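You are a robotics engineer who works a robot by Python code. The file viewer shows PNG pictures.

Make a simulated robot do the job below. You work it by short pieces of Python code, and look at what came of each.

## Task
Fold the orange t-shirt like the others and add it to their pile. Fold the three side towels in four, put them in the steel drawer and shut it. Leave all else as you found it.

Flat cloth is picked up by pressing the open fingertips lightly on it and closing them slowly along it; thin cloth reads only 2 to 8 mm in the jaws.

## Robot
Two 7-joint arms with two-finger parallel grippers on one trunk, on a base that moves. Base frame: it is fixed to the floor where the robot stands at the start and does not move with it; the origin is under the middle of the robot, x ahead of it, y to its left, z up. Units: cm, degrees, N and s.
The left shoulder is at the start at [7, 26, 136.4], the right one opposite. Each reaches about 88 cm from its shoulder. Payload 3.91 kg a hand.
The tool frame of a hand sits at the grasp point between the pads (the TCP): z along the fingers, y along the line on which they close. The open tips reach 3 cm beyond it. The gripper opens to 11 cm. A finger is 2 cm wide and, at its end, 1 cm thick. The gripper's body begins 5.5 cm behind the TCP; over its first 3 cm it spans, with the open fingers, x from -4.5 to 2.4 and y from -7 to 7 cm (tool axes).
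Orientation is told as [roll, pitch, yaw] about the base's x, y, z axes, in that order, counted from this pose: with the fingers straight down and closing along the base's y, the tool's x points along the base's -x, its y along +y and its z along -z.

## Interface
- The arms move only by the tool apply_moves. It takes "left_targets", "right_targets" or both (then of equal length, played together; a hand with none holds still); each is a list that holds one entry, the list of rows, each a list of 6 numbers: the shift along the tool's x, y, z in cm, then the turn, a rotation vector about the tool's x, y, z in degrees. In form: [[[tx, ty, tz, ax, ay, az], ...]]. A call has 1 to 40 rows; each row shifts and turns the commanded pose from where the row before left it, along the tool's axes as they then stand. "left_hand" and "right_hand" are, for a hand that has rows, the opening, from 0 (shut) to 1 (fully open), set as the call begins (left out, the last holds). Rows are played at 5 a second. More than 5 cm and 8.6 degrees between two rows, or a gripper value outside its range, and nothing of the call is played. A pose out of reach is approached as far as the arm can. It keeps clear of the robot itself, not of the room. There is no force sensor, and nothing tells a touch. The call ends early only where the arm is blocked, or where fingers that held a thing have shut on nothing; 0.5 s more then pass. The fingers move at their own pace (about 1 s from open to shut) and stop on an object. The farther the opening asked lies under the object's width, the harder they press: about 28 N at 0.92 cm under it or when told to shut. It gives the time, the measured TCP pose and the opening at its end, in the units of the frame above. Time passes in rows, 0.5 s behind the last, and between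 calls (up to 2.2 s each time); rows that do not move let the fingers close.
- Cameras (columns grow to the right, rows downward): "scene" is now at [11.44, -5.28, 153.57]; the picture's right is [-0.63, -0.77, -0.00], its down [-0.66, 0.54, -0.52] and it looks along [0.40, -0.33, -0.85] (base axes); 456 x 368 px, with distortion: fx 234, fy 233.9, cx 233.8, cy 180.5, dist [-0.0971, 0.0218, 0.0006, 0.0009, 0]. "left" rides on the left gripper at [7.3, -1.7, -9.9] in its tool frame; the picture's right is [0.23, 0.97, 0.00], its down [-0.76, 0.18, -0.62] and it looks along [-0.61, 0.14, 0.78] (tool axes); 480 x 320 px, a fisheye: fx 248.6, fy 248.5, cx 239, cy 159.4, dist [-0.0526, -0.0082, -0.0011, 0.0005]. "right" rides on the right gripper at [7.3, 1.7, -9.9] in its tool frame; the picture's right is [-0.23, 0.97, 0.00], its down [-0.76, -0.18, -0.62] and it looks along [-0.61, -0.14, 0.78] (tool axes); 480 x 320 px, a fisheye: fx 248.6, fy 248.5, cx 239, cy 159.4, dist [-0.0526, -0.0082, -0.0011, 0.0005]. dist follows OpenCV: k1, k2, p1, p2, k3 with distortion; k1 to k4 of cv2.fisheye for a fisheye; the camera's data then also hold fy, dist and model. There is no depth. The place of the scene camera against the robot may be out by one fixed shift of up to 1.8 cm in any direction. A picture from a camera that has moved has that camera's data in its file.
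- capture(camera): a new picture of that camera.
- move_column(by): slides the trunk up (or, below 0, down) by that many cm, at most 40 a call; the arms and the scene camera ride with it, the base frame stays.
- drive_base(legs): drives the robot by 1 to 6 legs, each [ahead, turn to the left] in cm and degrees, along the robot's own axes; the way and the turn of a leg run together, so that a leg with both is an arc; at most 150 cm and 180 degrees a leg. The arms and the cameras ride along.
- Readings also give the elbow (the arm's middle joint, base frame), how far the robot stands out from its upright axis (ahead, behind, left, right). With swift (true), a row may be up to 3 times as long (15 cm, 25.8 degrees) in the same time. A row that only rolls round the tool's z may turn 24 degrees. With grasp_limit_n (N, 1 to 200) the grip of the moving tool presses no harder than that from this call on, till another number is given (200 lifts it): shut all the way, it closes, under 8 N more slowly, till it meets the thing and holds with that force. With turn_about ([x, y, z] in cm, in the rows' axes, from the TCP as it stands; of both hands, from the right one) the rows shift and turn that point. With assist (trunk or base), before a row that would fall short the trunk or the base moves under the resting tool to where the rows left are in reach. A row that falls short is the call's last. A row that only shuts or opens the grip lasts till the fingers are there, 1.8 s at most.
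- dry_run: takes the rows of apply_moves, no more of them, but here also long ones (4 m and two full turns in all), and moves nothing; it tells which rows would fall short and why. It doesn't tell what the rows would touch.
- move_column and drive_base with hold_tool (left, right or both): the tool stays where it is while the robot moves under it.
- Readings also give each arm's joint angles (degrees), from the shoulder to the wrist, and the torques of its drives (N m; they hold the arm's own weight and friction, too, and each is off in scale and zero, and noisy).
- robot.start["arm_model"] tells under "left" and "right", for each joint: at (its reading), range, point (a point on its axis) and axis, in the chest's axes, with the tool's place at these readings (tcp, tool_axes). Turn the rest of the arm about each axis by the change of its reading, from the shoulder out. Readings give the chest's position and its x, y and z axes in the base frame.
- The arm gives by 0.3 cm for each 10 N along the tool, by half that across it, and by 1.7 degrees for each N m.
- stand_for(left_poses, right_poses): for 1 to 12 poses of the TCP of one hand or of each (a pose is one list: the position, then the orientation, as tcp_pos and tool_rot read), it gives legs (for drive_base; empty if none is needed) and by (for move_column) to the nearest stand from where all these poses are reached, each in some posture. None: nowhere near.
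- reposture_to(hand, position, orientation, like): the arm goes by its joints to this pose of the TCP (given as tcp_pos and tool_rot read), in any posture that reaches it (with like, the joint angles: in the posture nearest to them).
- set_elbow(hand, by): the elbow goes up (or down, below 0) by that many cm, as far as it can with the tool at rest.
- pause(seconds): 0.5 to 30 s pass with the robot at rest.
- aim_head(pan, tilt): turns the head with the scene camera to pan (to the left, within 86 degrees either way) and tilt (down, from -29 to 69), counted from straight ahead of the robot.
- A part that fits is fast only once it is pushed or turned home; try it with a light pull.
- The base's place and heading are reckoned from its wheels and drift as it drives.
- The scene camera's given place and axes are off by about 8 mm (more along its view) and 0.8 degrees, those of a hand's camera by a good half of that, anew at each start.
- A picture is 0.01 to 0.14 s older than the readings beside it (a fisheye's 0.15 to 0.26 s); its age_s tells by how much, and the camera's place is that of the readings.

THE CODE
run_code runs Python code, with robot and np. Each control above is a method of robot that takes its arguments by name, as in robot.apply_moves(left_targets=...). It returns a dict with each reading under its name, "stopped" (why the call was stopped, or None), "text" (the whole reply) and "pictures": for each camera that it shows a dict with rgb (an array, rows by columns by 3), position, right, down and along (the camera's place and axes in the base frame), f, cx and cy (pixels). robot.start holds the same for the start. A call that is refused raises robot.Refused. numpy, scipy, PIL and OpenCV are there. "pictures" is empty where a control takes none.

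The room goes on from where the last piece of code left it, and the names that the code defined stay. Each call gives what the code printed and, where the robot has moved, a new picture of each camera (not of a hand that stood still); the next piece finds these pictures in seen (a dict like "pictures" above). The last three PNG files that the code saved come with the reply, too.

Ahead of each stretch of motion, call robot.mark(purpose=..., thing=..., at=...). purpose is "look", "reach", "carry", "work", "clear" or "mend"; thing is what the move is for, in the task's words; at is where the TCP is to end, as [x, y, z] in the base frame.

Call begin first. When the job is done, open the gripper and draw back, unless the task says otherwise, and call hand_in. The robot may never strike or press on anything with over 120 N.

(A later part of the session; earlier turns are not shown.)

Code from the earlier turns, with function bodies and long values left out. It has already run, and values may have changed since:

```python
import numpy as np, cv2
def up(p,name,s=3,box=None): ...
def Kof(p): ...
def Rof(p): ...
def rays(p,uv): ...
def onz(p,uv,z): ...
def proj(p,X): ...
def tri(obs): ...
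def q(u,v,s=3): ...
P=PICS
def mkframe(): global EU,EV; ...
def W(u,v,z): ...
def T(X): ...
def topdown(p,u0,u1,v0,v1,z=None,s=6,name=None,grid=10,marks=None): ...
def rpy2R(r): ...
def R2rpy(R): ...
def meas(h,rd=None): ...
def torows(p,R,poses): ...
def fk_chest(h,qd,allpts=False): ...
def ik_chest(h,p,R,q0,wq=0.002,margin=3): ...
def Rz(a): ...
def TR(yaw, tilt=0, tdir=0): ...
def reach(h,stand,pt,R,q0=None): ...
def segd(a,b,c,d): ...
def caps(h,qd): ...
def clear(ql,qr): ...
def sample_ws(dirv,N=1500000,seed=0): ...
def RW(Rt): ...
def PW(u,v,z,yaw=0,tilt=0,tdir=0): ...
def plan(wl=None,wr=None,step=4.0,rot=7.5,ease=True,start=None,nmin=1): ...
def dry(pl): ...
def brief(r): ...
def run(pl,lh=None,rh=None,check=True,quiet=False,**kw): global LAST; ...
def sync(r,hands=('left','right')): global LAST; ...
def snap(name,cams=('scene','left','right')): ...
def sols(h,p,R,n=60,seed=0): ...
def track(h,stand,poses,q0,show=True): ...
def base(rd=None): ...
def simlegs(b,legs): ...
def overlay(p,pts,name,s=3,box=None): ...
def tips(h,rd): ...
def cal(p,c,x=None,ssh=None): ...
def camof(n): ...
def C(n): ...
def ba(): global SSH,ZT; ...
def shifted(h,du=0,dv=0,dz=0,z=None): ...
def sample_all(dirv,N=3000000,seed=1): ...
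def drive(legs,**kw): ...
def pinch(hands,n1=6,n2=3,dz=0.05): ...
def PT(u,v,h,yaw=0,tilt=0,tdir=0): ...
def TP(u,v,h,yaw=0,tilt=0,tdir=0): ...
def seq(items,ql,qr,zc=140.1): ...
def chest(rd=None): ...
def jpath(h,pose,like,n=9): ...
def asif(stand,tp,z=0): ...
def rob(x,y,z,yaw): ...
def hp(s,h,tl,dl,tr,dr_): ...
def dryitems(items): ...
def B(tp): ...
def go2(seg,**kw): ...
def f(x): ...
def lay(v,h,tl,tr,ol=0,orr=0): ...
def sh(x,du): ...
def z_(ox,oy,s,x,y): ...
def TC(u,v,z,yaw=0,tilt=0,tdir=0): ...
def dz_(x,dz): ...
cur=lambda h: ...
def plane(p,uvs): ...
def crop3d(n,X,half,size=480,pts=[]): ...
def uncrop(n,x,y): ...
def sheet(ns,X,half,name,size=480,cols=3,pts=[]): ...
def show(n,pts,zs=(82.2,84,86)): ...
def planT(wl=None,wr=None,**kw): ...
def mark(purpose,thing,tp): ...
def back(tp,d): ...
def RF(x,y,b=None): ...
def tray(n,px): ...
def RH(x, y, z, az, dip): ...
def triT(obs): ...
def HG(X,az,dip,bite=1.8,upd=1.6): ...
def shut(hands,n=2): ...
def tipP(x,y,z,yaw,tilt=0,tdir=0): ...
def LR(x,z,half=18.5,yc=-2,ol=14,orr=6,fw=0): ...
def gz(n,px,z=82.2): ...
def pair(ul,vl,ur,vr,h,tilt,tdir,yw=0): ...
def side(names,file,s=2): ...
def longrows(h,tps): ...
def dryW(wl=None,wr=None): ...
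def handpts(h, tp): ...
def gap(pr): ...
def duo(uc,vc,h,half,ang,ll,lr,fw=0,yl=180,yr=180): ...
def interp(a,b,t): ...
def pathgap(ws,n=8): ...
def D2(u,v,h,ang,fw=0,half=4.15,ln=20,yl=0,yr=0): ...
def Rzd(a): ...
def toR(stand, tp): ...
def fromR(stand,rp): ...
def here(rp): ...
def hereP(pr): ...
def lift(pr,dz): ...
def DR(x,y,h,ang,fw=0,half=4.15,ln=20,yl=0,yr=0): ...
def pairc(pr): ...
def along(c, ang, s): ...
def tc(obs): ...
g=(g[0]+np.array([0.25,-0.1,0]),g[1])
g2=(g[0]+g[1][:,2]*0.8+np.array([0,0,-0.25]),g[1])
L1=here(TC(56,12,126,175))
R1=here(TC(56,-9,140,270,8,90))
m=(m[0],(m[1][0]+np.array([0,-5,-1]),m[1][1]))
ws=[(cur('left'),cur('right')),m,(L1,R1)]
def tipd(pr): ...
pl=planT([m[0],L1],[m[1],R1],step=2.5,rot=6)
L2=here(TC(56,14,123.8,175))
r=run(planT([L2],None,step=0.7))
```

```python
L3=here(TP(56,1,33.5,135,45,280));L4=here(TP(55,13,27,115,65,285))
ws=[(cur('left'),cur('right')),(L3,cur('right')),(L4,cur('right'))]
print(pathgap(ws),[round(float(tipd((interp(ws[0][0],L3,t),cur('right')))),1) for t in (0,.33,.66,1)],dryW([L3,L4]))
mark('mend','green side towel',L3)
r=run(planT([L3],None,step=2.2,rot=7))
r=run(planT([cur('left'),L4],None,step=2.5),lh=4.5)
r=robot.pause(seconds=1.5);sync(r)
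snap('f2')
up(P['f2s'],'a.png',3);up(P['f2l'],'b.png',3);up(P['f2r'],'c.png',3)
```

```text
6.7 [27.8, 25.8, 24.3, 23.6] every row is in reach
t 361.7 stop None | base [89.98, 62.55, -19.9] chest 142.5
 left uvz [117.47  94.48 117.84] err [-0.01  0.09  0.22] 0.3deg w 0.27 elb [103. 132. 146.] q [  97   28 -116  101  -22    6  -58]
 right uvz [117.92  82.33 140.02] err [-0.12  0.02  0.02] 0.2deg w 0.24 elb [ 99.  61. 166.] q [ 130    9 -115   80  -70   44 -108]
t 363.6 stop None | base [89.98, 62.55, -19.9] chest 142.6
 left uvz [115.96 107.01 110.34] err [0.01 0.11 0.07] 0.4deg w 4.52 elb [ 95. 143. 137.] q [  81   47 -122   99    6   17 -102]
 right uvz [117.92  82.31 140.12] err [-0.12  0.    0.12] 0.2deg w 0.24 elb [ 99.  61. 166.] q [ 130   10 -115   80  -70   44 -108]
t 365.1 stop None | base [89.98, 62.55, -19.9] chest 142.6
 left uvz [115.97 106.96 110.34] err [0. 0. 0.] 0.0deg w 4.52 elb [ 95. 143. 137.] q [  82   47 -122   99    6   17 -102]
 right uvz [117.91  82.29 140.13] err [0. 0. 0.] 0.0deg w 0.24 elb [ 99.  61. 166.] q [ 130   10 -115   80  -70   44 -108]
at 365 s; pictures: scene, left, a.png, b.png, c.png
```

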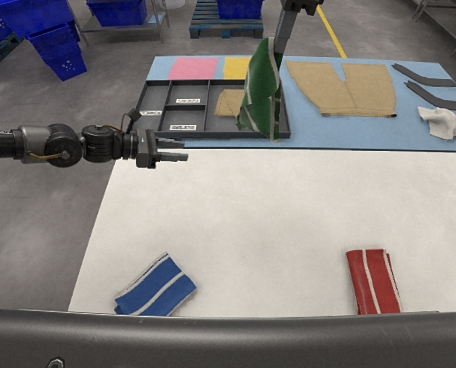

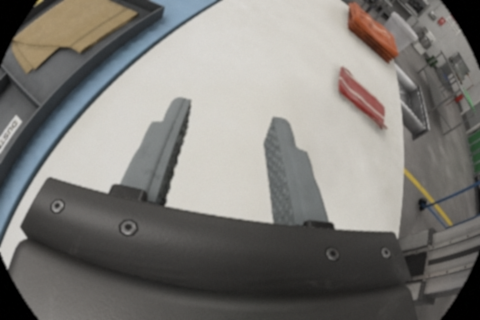

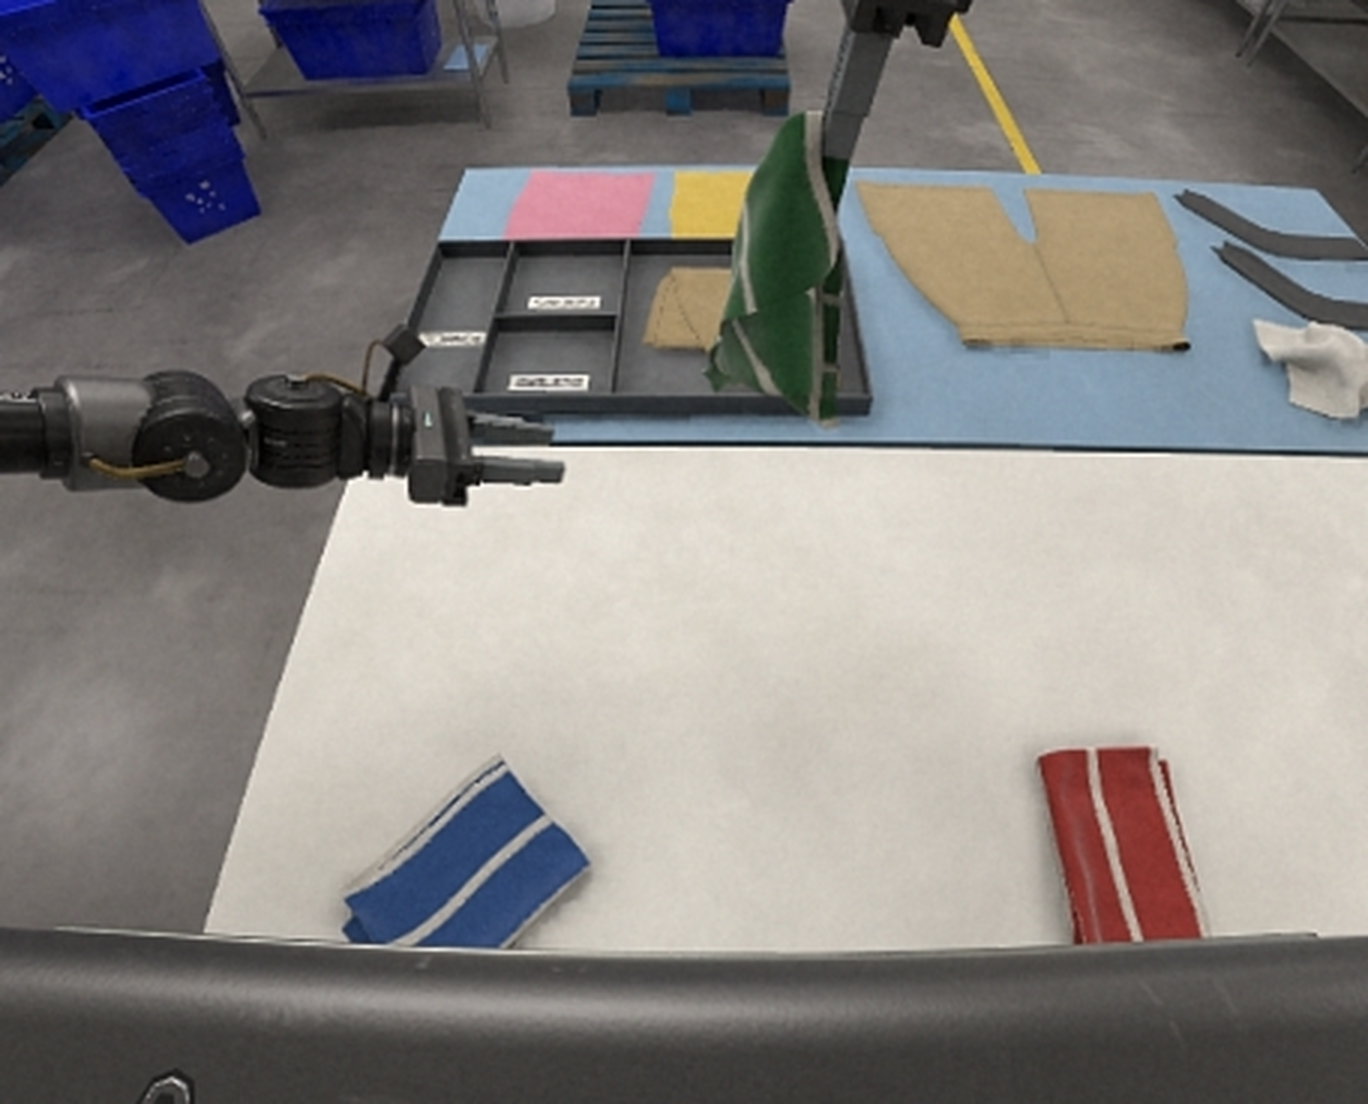

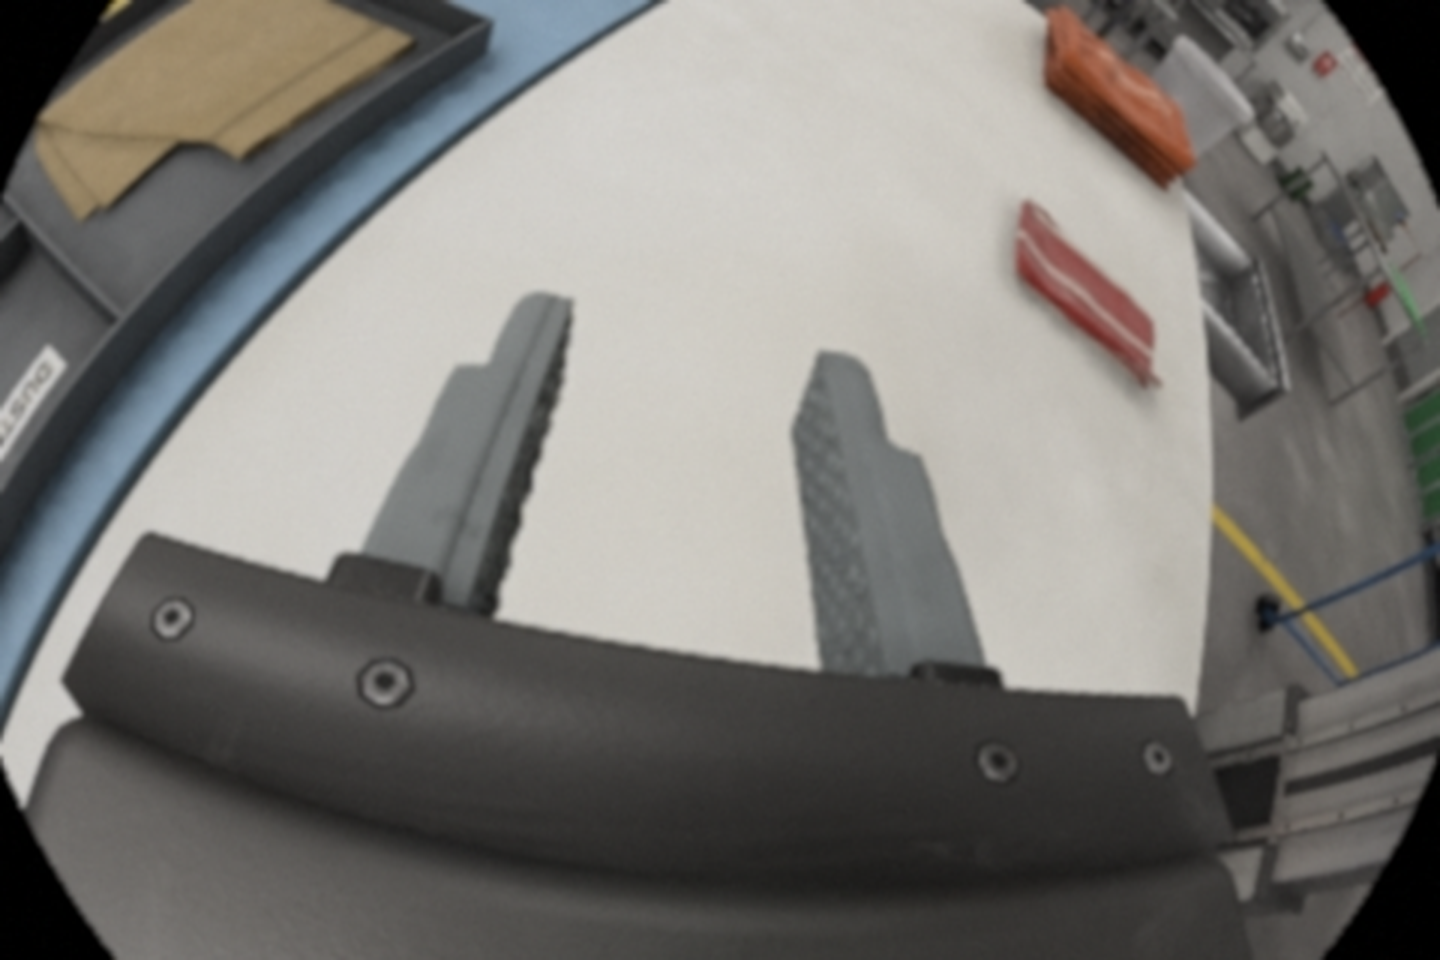

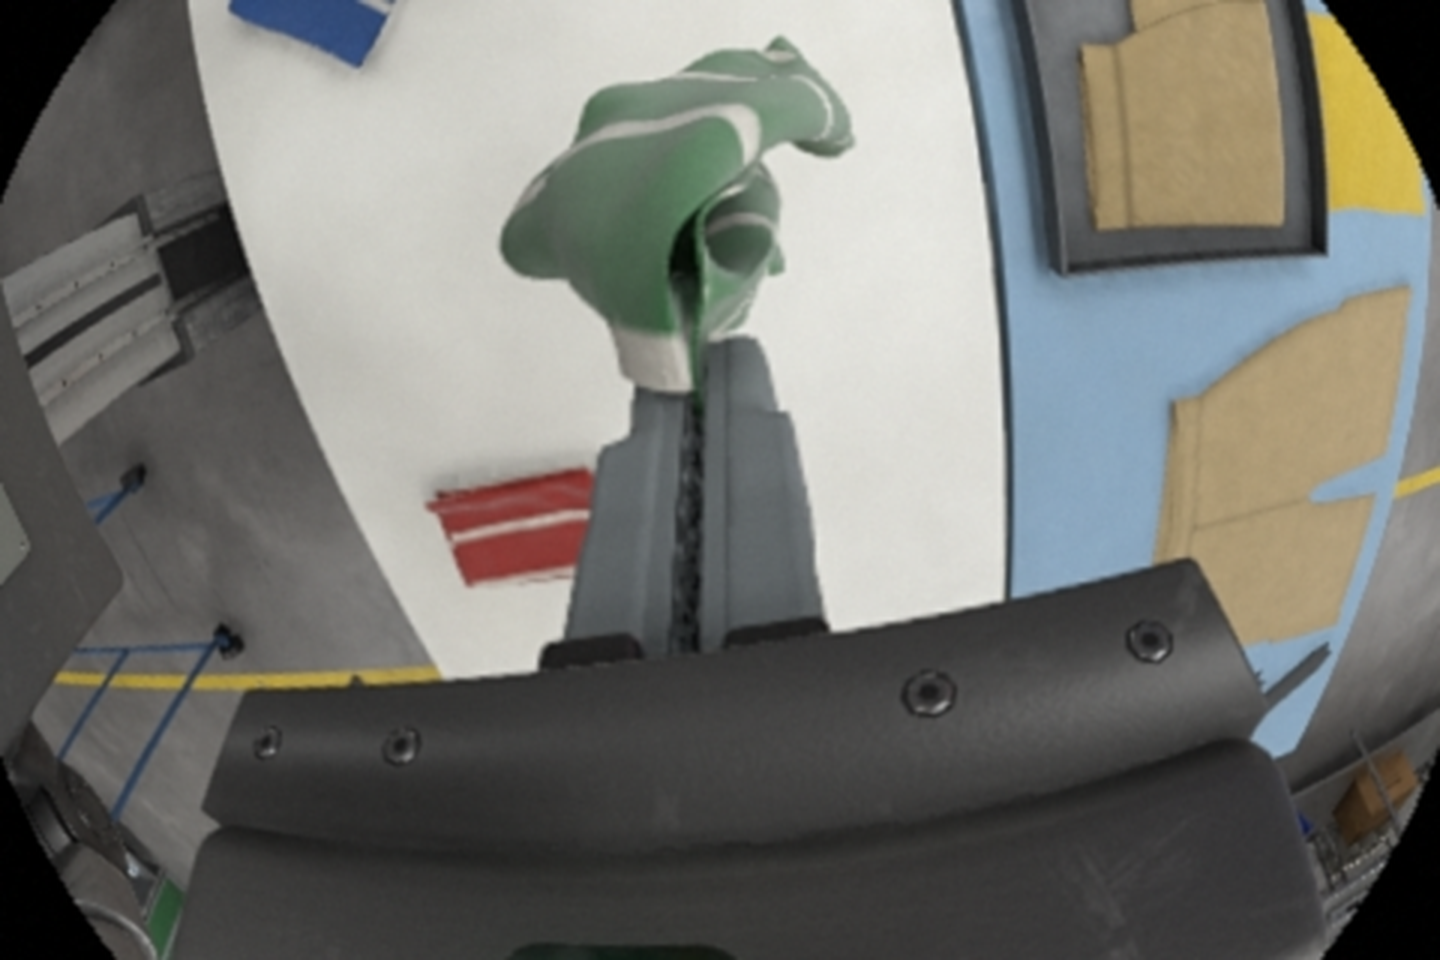

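```python
snap('f3')
up(P['f3s'],'a.png',11,box=(215,25,310,155));up(P['f3r'],'b.png',10,box=(155,0,300,140))
sheet(['e6s','e9s','f1s'],W(117,100,126),14,'c.png',size=620,cols=3)
```

```text
at 367 s; pictures: a.png, b.png, c.png
```

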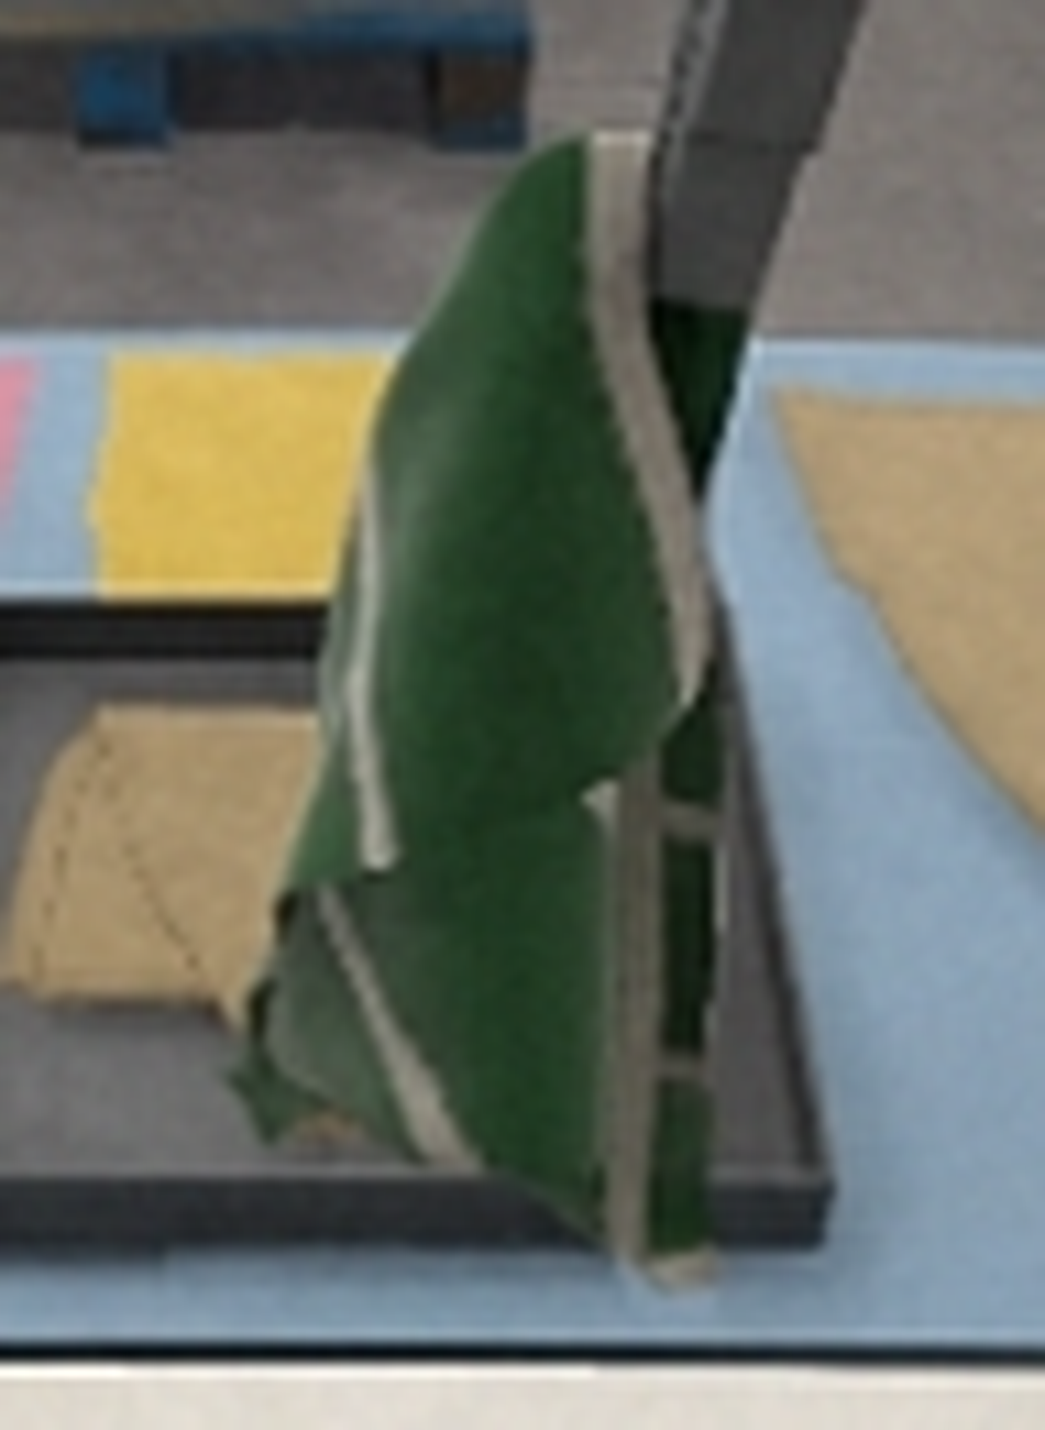

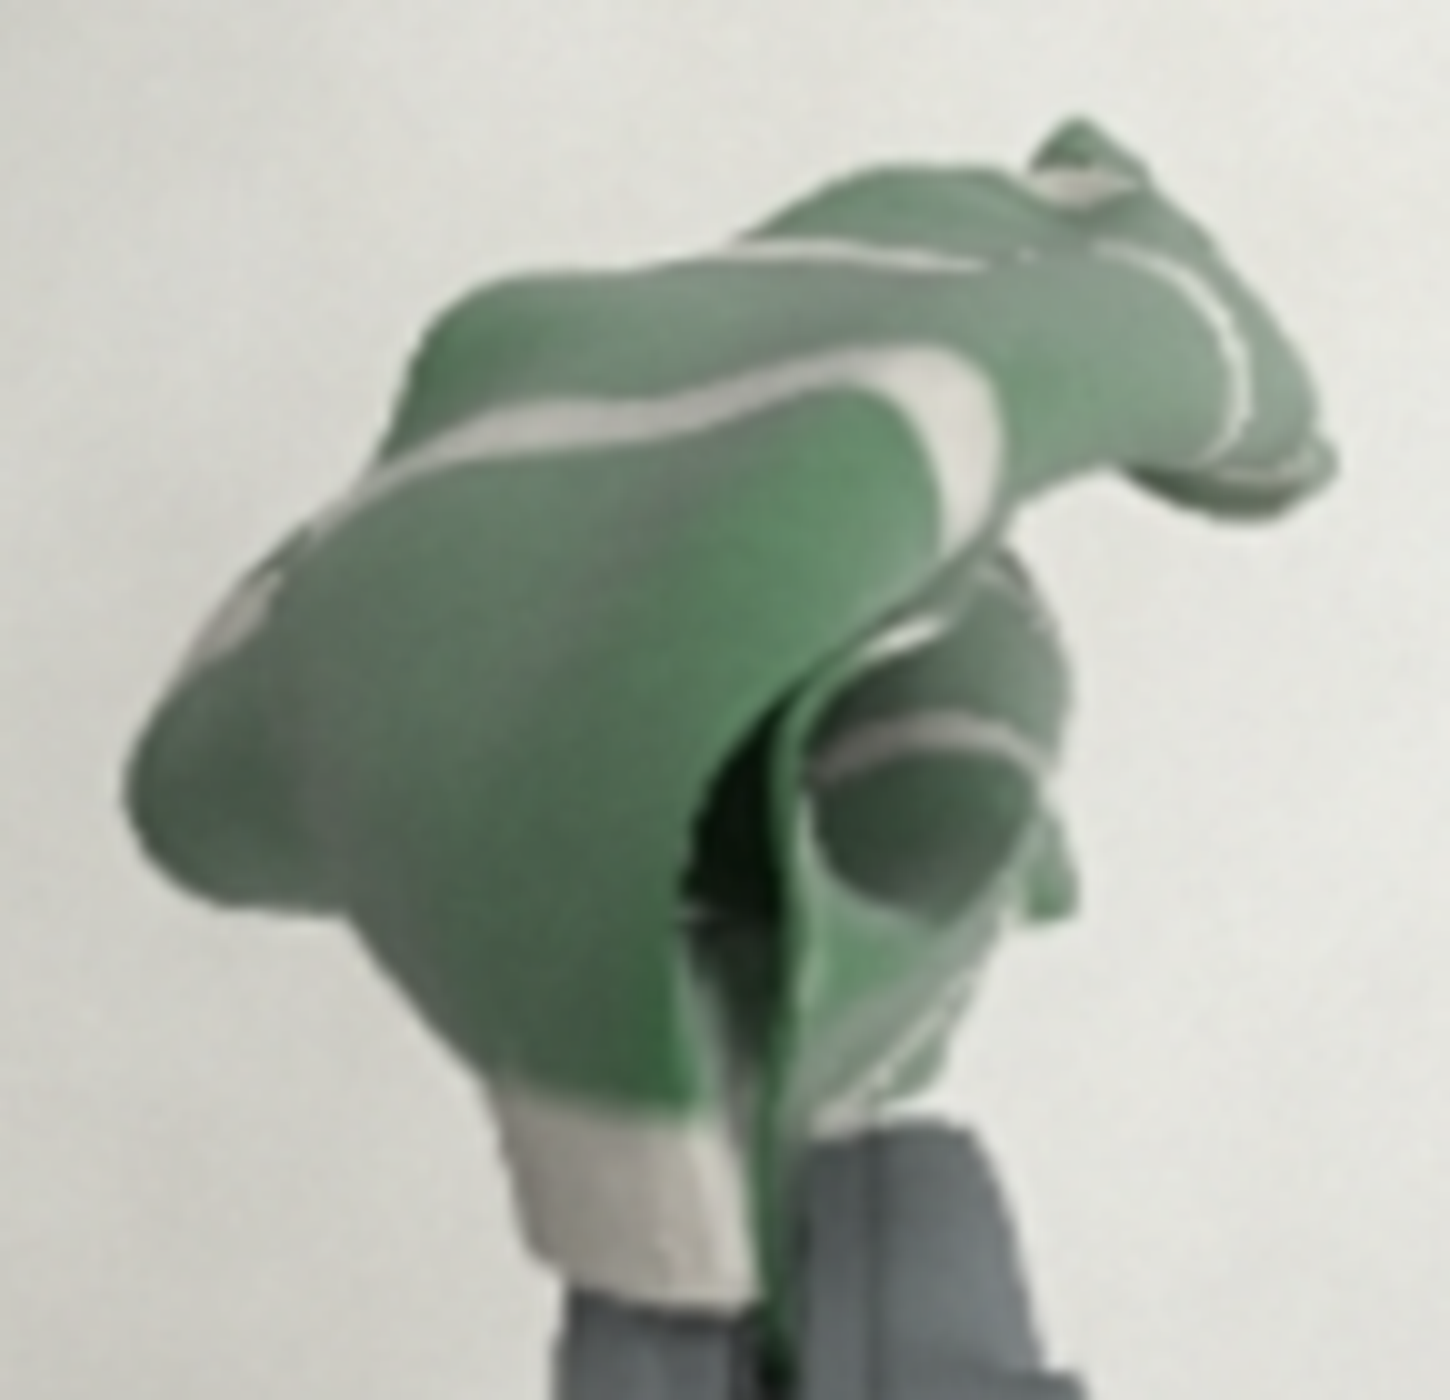

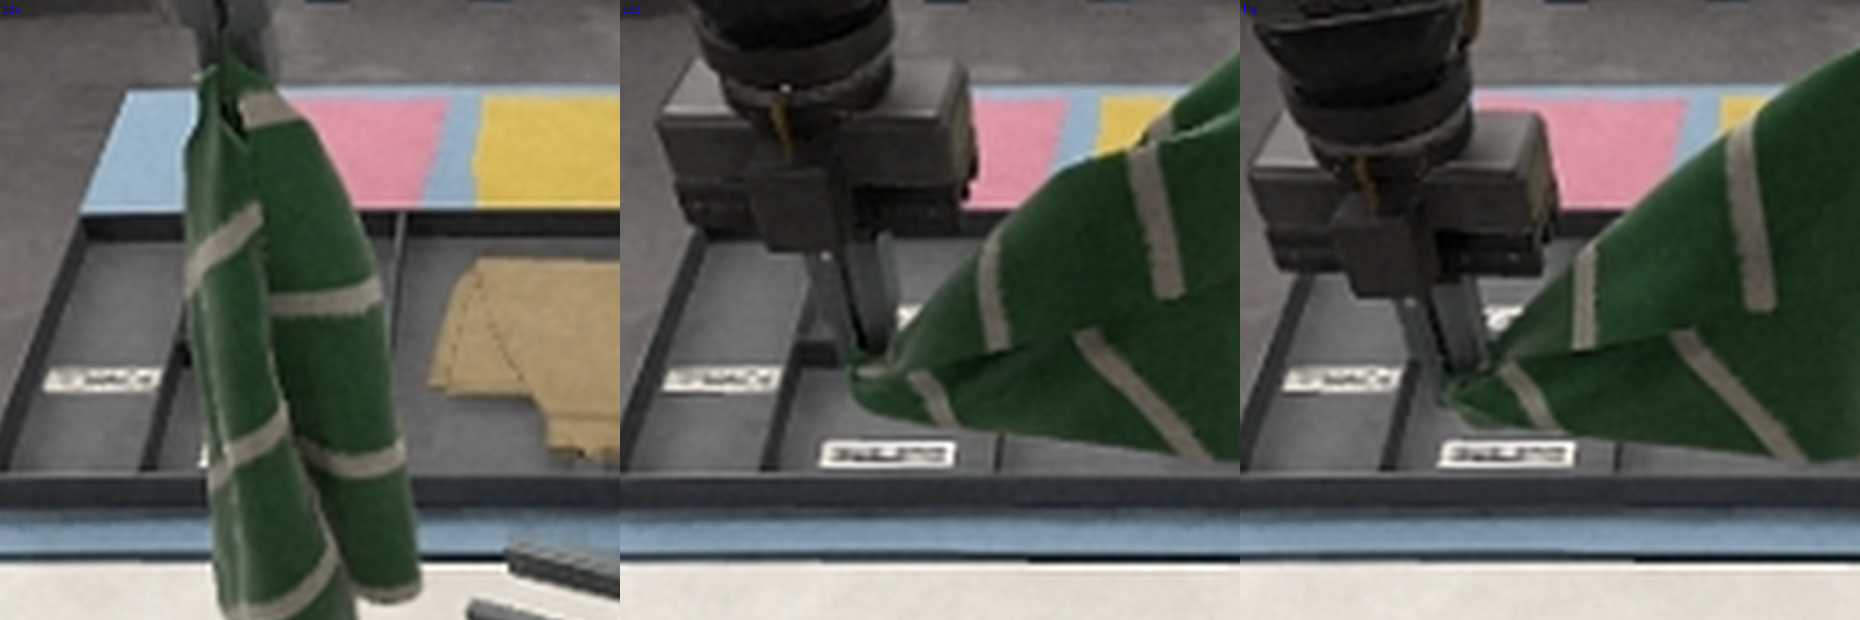

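```python
tipR=cur('right')[0]+3*cur('right')[1][:,2];print(tipR)
for a in [(265,1140),(232,1080),(255,1000)]:
    for b in [(1080,115),(1335,460),(1130,470)]:
        X,res=triT([('f3s',(215+a[0]/11,25+a[1]/11)),('f3r',(155+b[0]/10,b[1]/10))]);print(a,b,X.round(1),res,np.linalg.norm(X-tipR).round(1))
X,res=triT([('f3s',(215+690/11,25+1285/11)),('f3r',(155+1075/10,915/10))]);print('D?',X.round(1),res)
X,res=triT([('f3s',(215+690/11,25+700/11)),('f3r',(155+135/10,790/10))]);print('A?',X.round(1),res)
```

```text
[117.92  82.72 137.16]
(265, 1140) (1080, 115) [122.6  90.  111.5] [0.69 0.69] 27.1
(265, 1140) (1335, 460) [125.6  86.8 109. ] [2.55 2.55] 29.4
(265, 1140) (1130, 470) [122.   87.1 112.5] [2.24 2.24] 25.4
(232, 1080) (1080, 115) [122.5  90.4 113.6] [0.2 0.2] 25.2
(232, 1080) (1335, 460) [125.1  87.4 111.8] [2.87 2.87] 26.8
(232, 1080) (1130, 470) [121.8  87.6 114.8] [2.56 2.56] 23.2
(255, 1000) (1080, 115) [122.3  90.  116.5] [0.38 0.38] 22.3
(255, 1000) (1335, 460) [124.8  87.2 114.7] [2.44 2.44] 23.9
(255, 1000) (1130, 470) [121.7  87.5 117.3] [2.18 2.18] 20.7
D? [120.1  77.7 109.3] [0.68 0.68]
A? [112.5  84.2 131.8] [1.68 1.68]
at 367 s; pictures: none, as the robot has not moved
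```

```python
g=HG(np.array([122.5,90.2,110.5]),-72,-4,bite=0,upd=0);pre=back(g,8.5)
print(dryW([pre,g]))
mark('reach','green side towel',g)
r=run(planT([pre],None,step=2.5),lh=4.5)
snap('f4')
up(P['f4l'],'a.png',3);up(P['f4l'],'b.png',8,box=(160,0,340,130))
```

```text
every row is in reach
t 368.2 stop None | base [89.98, 62.55, -19.9] chest 142.6
 left uvz [119.03 101.07 109.74] err [ 0.07 -0.04  0.04] 0.5deg w 4.52 elb [ 95. 137. 125.] q [  58   36 -108   79   36   32 -108]
 right uvz [117.95  82.28 140.11] err [ 0.04 -0.02 -0.02] 0.0deg w 0.24 elb [ 99.  61. 166.] q [ 130   10 -115   80  -70   44 -108]
at 368 s; pictures: scene, left, a.png, b.png
```

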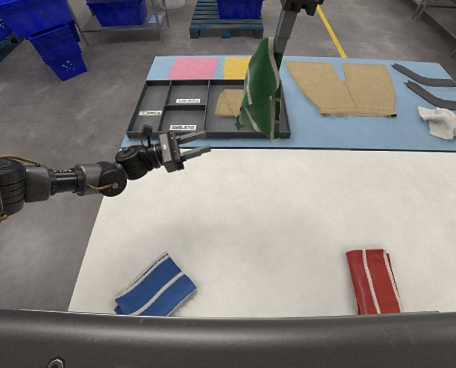

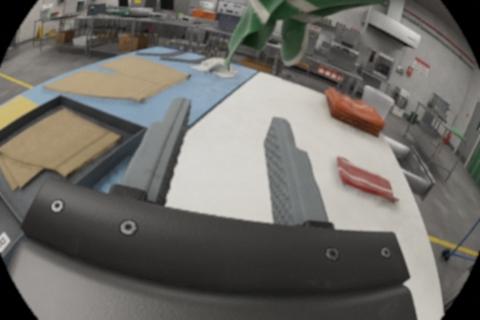

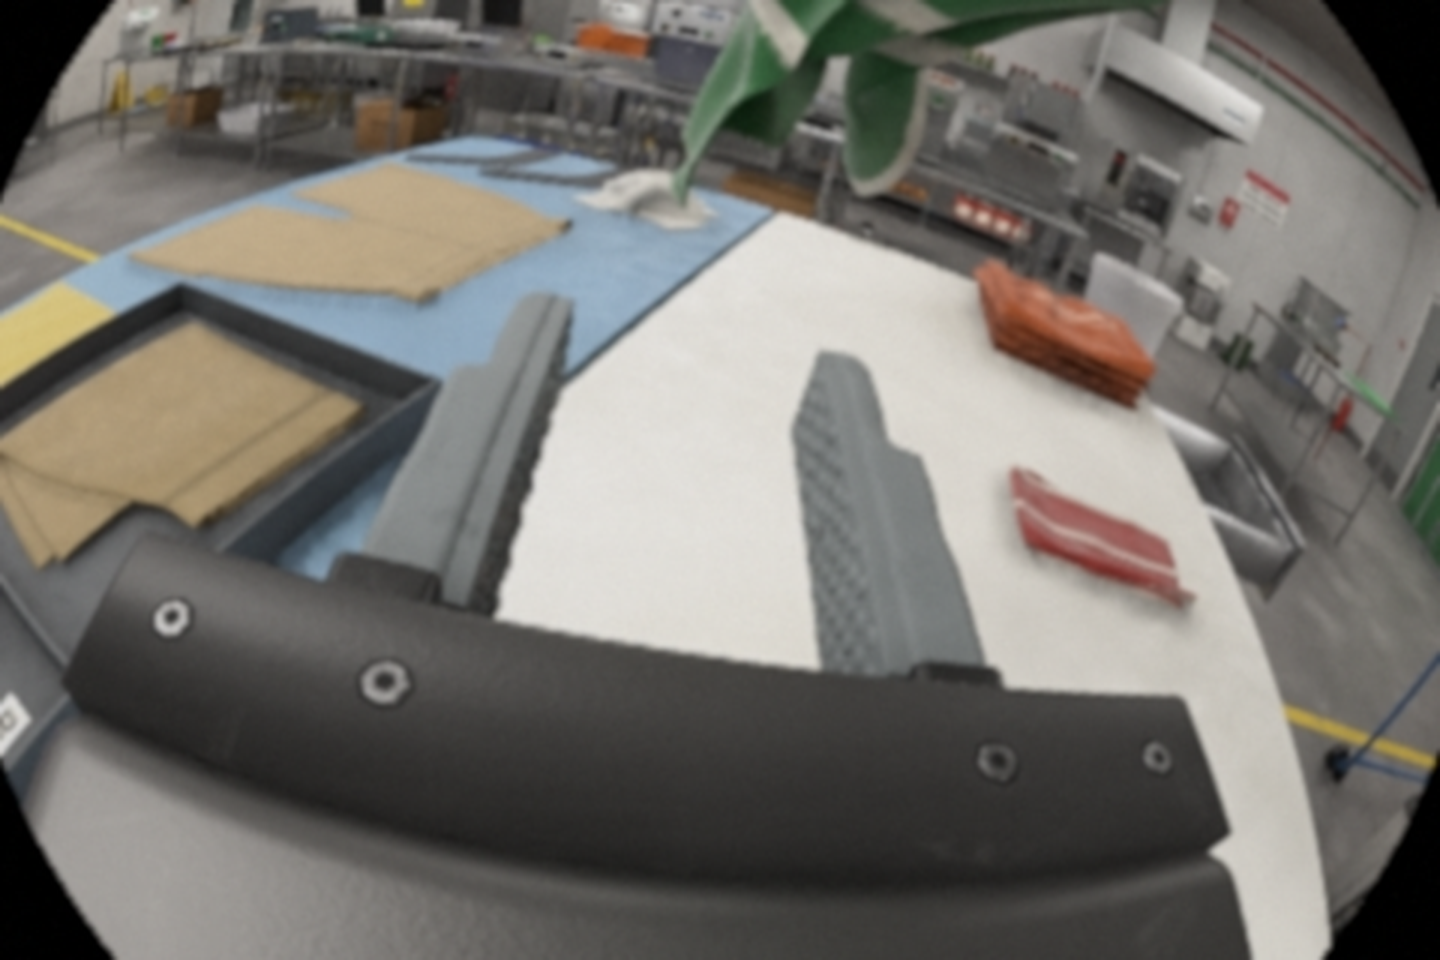

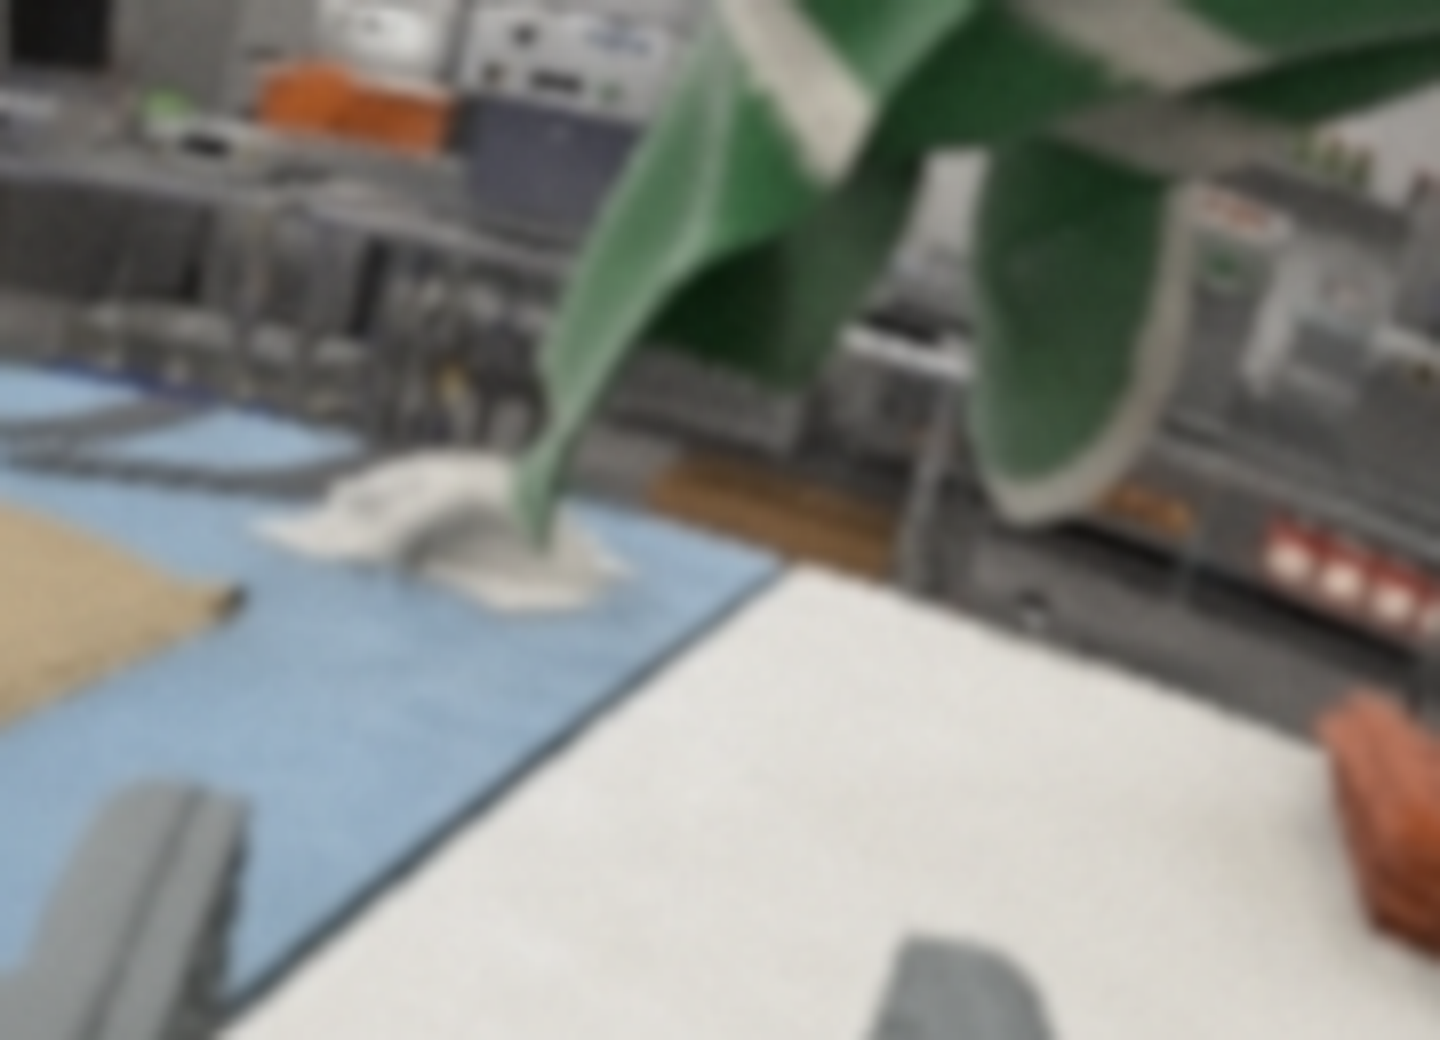

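```python
snap('f5')
up(P['f5l'],'a.png',10,box=(200,0,320,90));up(P['f5s'],'b.png',16,box=(222,85,292,150));up(P['f5r'],'c.png',14,box=(220,0,300,70))
```

```text
at 369 s; pictures: a.png, b.png, c.png
```

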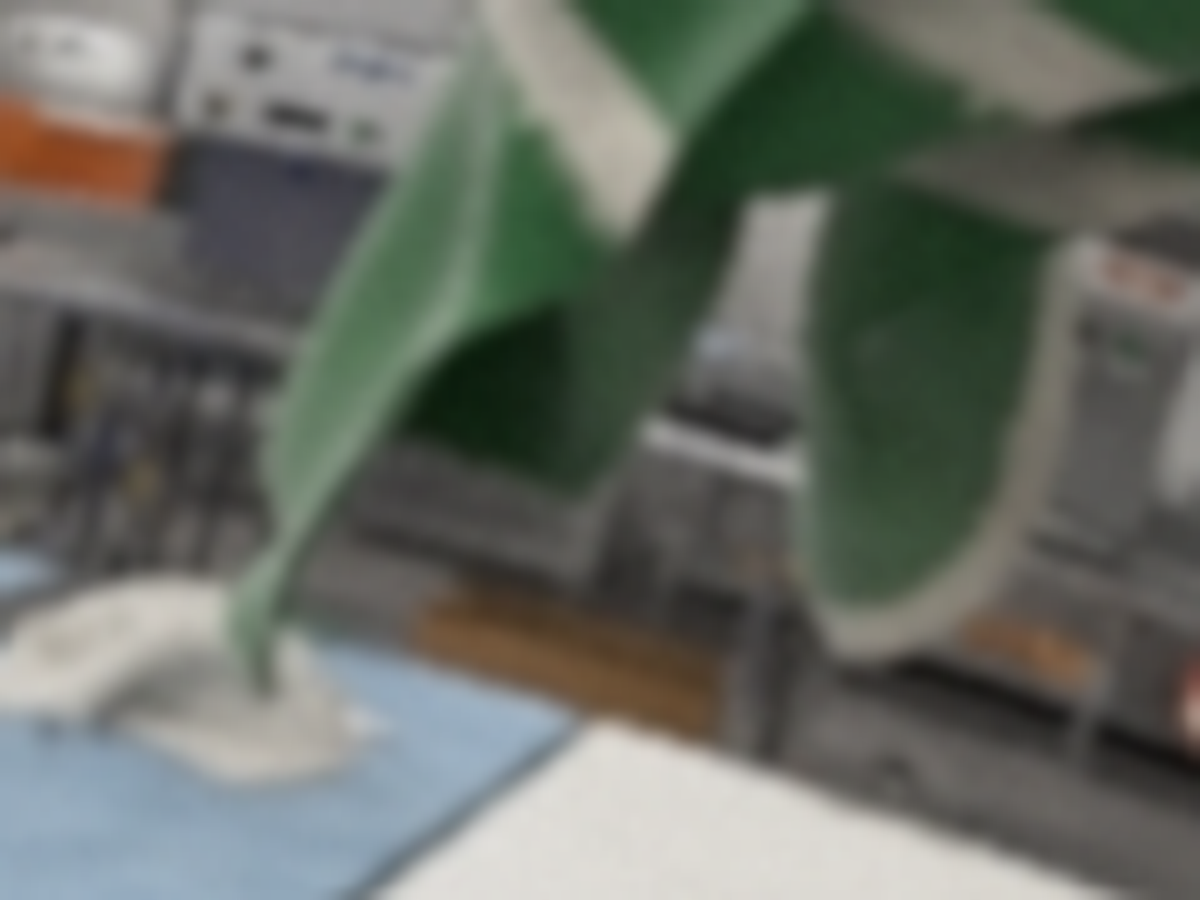

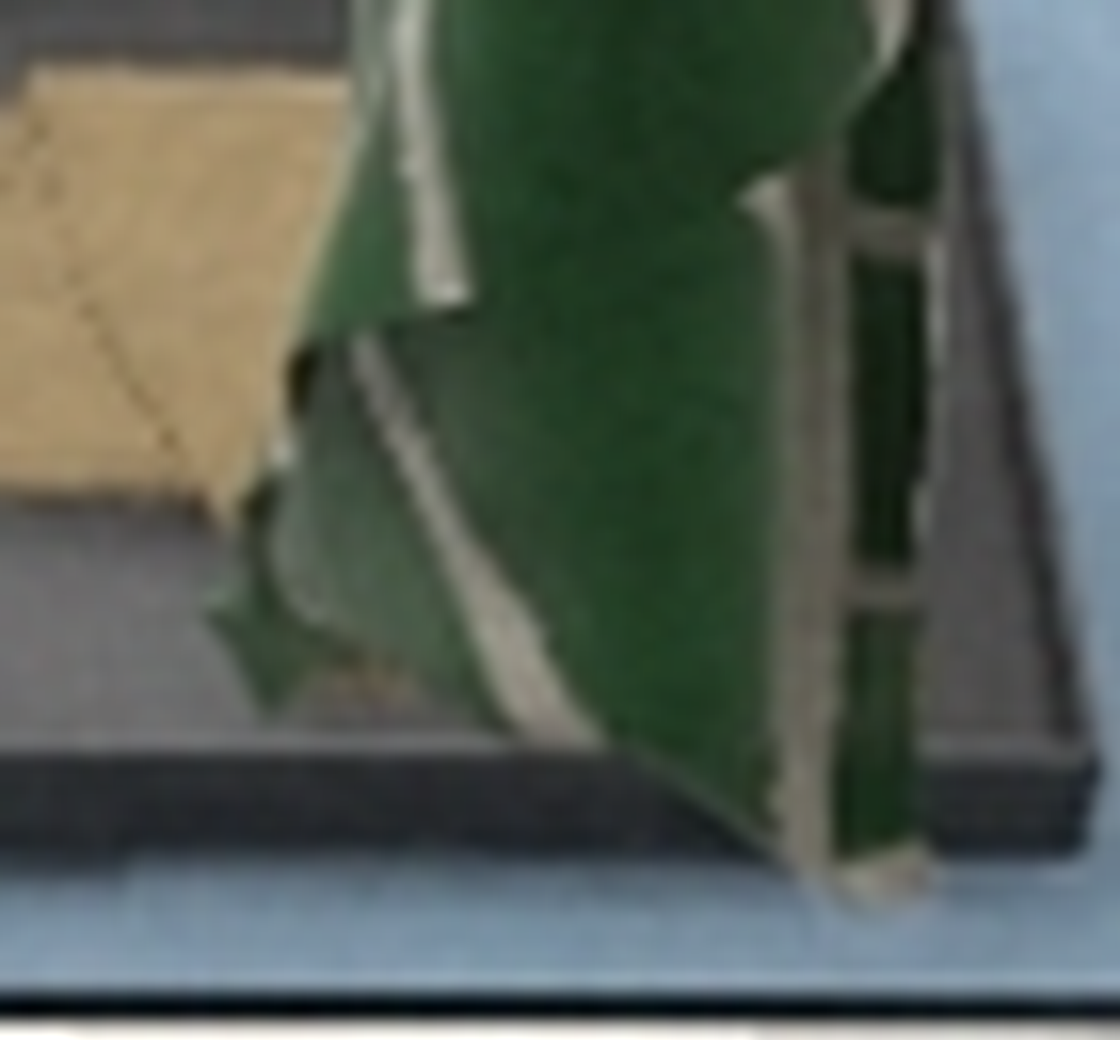

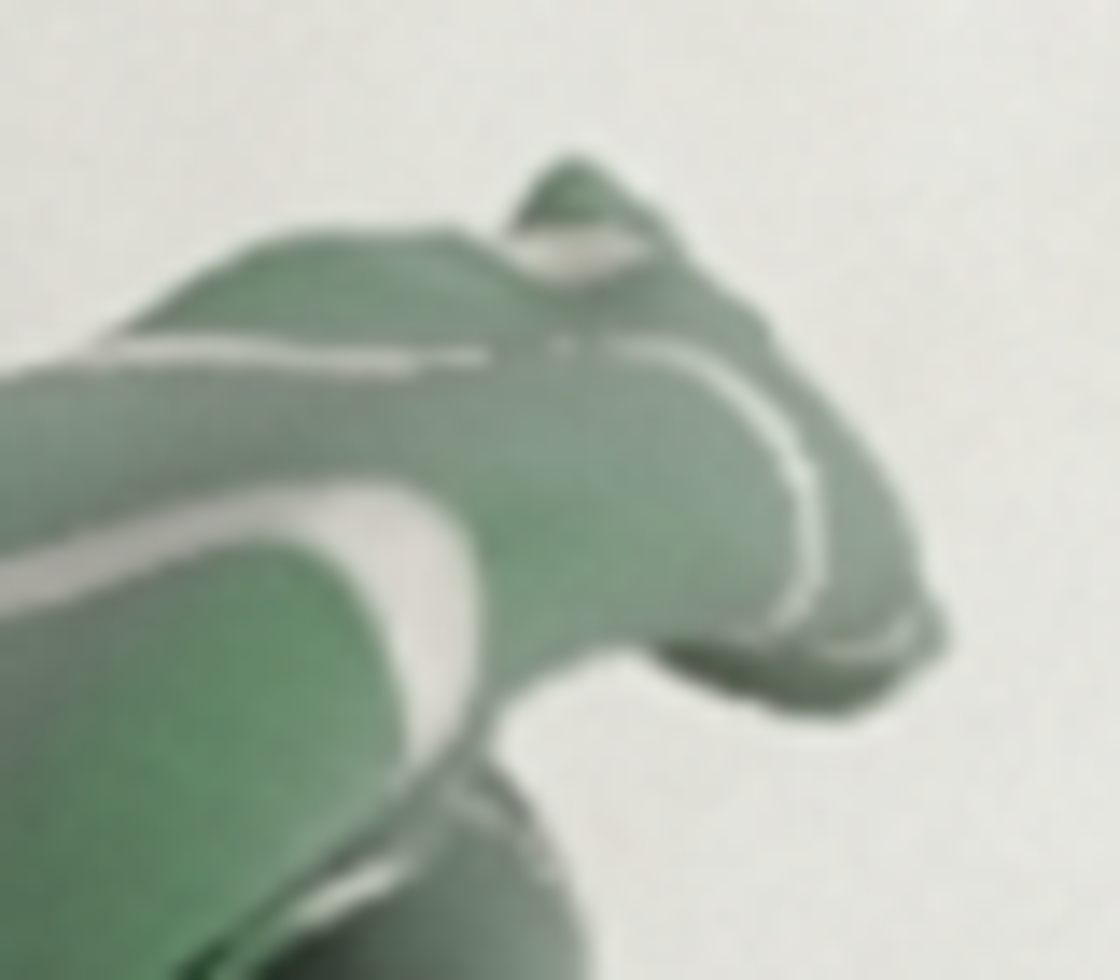

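```python
Bt,res=triT([('f5l',(200+26.2,69.5)),('f5s',(222+272/16,85+712/16))]);print('B',Bt.round(2),res)
K,res=triT([('f5l',(246,32)),('f5s',(222+205/16,85+605/16)),('f5r',(220+575/14,155/14))]);print('kink',K.round(2),res,(K-Bt).round(1))
X,res=triT([('f5l',(264.5,20)),('f5r',(220+520/14,245/14))]);print('stripe',X.round(2),res,(X-Bt).round(1))
for a in [(226.8,44),(223,62),(258,49.5)]:
    for b in [(945,635),(830,715),(650,655),(770,320)]:
        X,res=triT([('f5l',a),('f5r',(220+b[0]/14,b[1]/14))]);print(a,b,X.round(1),res)
c=C('f5r');print(np.array(proj(c,W(*Bt))).ravel(),(np.array(proj(c,W(*Bt))).ravel()-[220,0])*14)
```

```text
B [123.41  89.34 110.41] [0.06 0.06]
kink [122.16  90.59 114.31] [0.11 0.17 0.1 ] [-1.2  1.3  3.9]
stripe [121.29  89.69 115.83] [0.12 0.12] [-2.1  0.4  5.4]
(226.8, 44) (945, 635) [125.4  84.7 112.2] [0.09 0.09]
(226.8, 44) (830, 715) [124.7  84.2 112.1] [0.89 0.89]
(226.8, 44) (650, 655) [123.6  85.4 112.3] [1.6 1.6]
(226.8, 44) (770, 320) [124.1  88.6 112.7] [0.09 0.09]
(223, 62) (945, 635) [125.6  84.4 110. ] [0.05 0.05]
(223, 62) (830, 715) [124.9  83.9 109.9] [0.79 0.79]
(223, 62) (650, 655) [123.6  85.2 110.2] [1.55 1.55]
(223, 62) (770, 320) [124.2  88.6 110.9] [0.03 0.03]
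(258, 49.5) (945, 635) [123.7  84.4 112.6] [1.58 1.58]
(258, 49.5) (830, 715) [123.   83.8 112.4] [0.83 0.83]
(258, 49.5) (650, 655) [122.   85.  112.5] [0.03 0.03]
(258, 49.5) (770, 320) [122.7  88.3 113.1] [1.34 1.34]
[268.64  19.16] [680.95 268.27]
at 369 s; pictures: none, as the robot has not moved
```

```python
g=HG(Bt,-62,-10,bite=2.0,upd=1.3)
print(g[0].round(1),dryW([back(g,4),g]))
mark('reach','green side towel',g)
r=run(planT([back(g,4),g],None,step=2.0),lh=3.2)
snap('f6')
up(P['f6l'],'a.png',3);up(P['f6s'],'b.png',9,box=(180,70,300,170))
```

```text
[122.8  90.4 111.5] every row is in reach
t 371.1 stop None | base [89.98, 62.55, -19.9] chest 142.5
 left uvz [122.87  90.36 111.57] err [ 0.03 -0.04  0.06] 0.4deg w 3.20 elb [ 98. 128. 121.] q [  55   22 -103   74   39   17 -111]
 right uvz [117.94  82.28 140.11] err [ 0.03 -0.01 -0.02] 0.0deg w 0.24 elb [ 99.  61. 166.] q [ 130   10 -115   80  -70   44 -108]
at 371 s; pictures: scene, left, a.png, b.png
```

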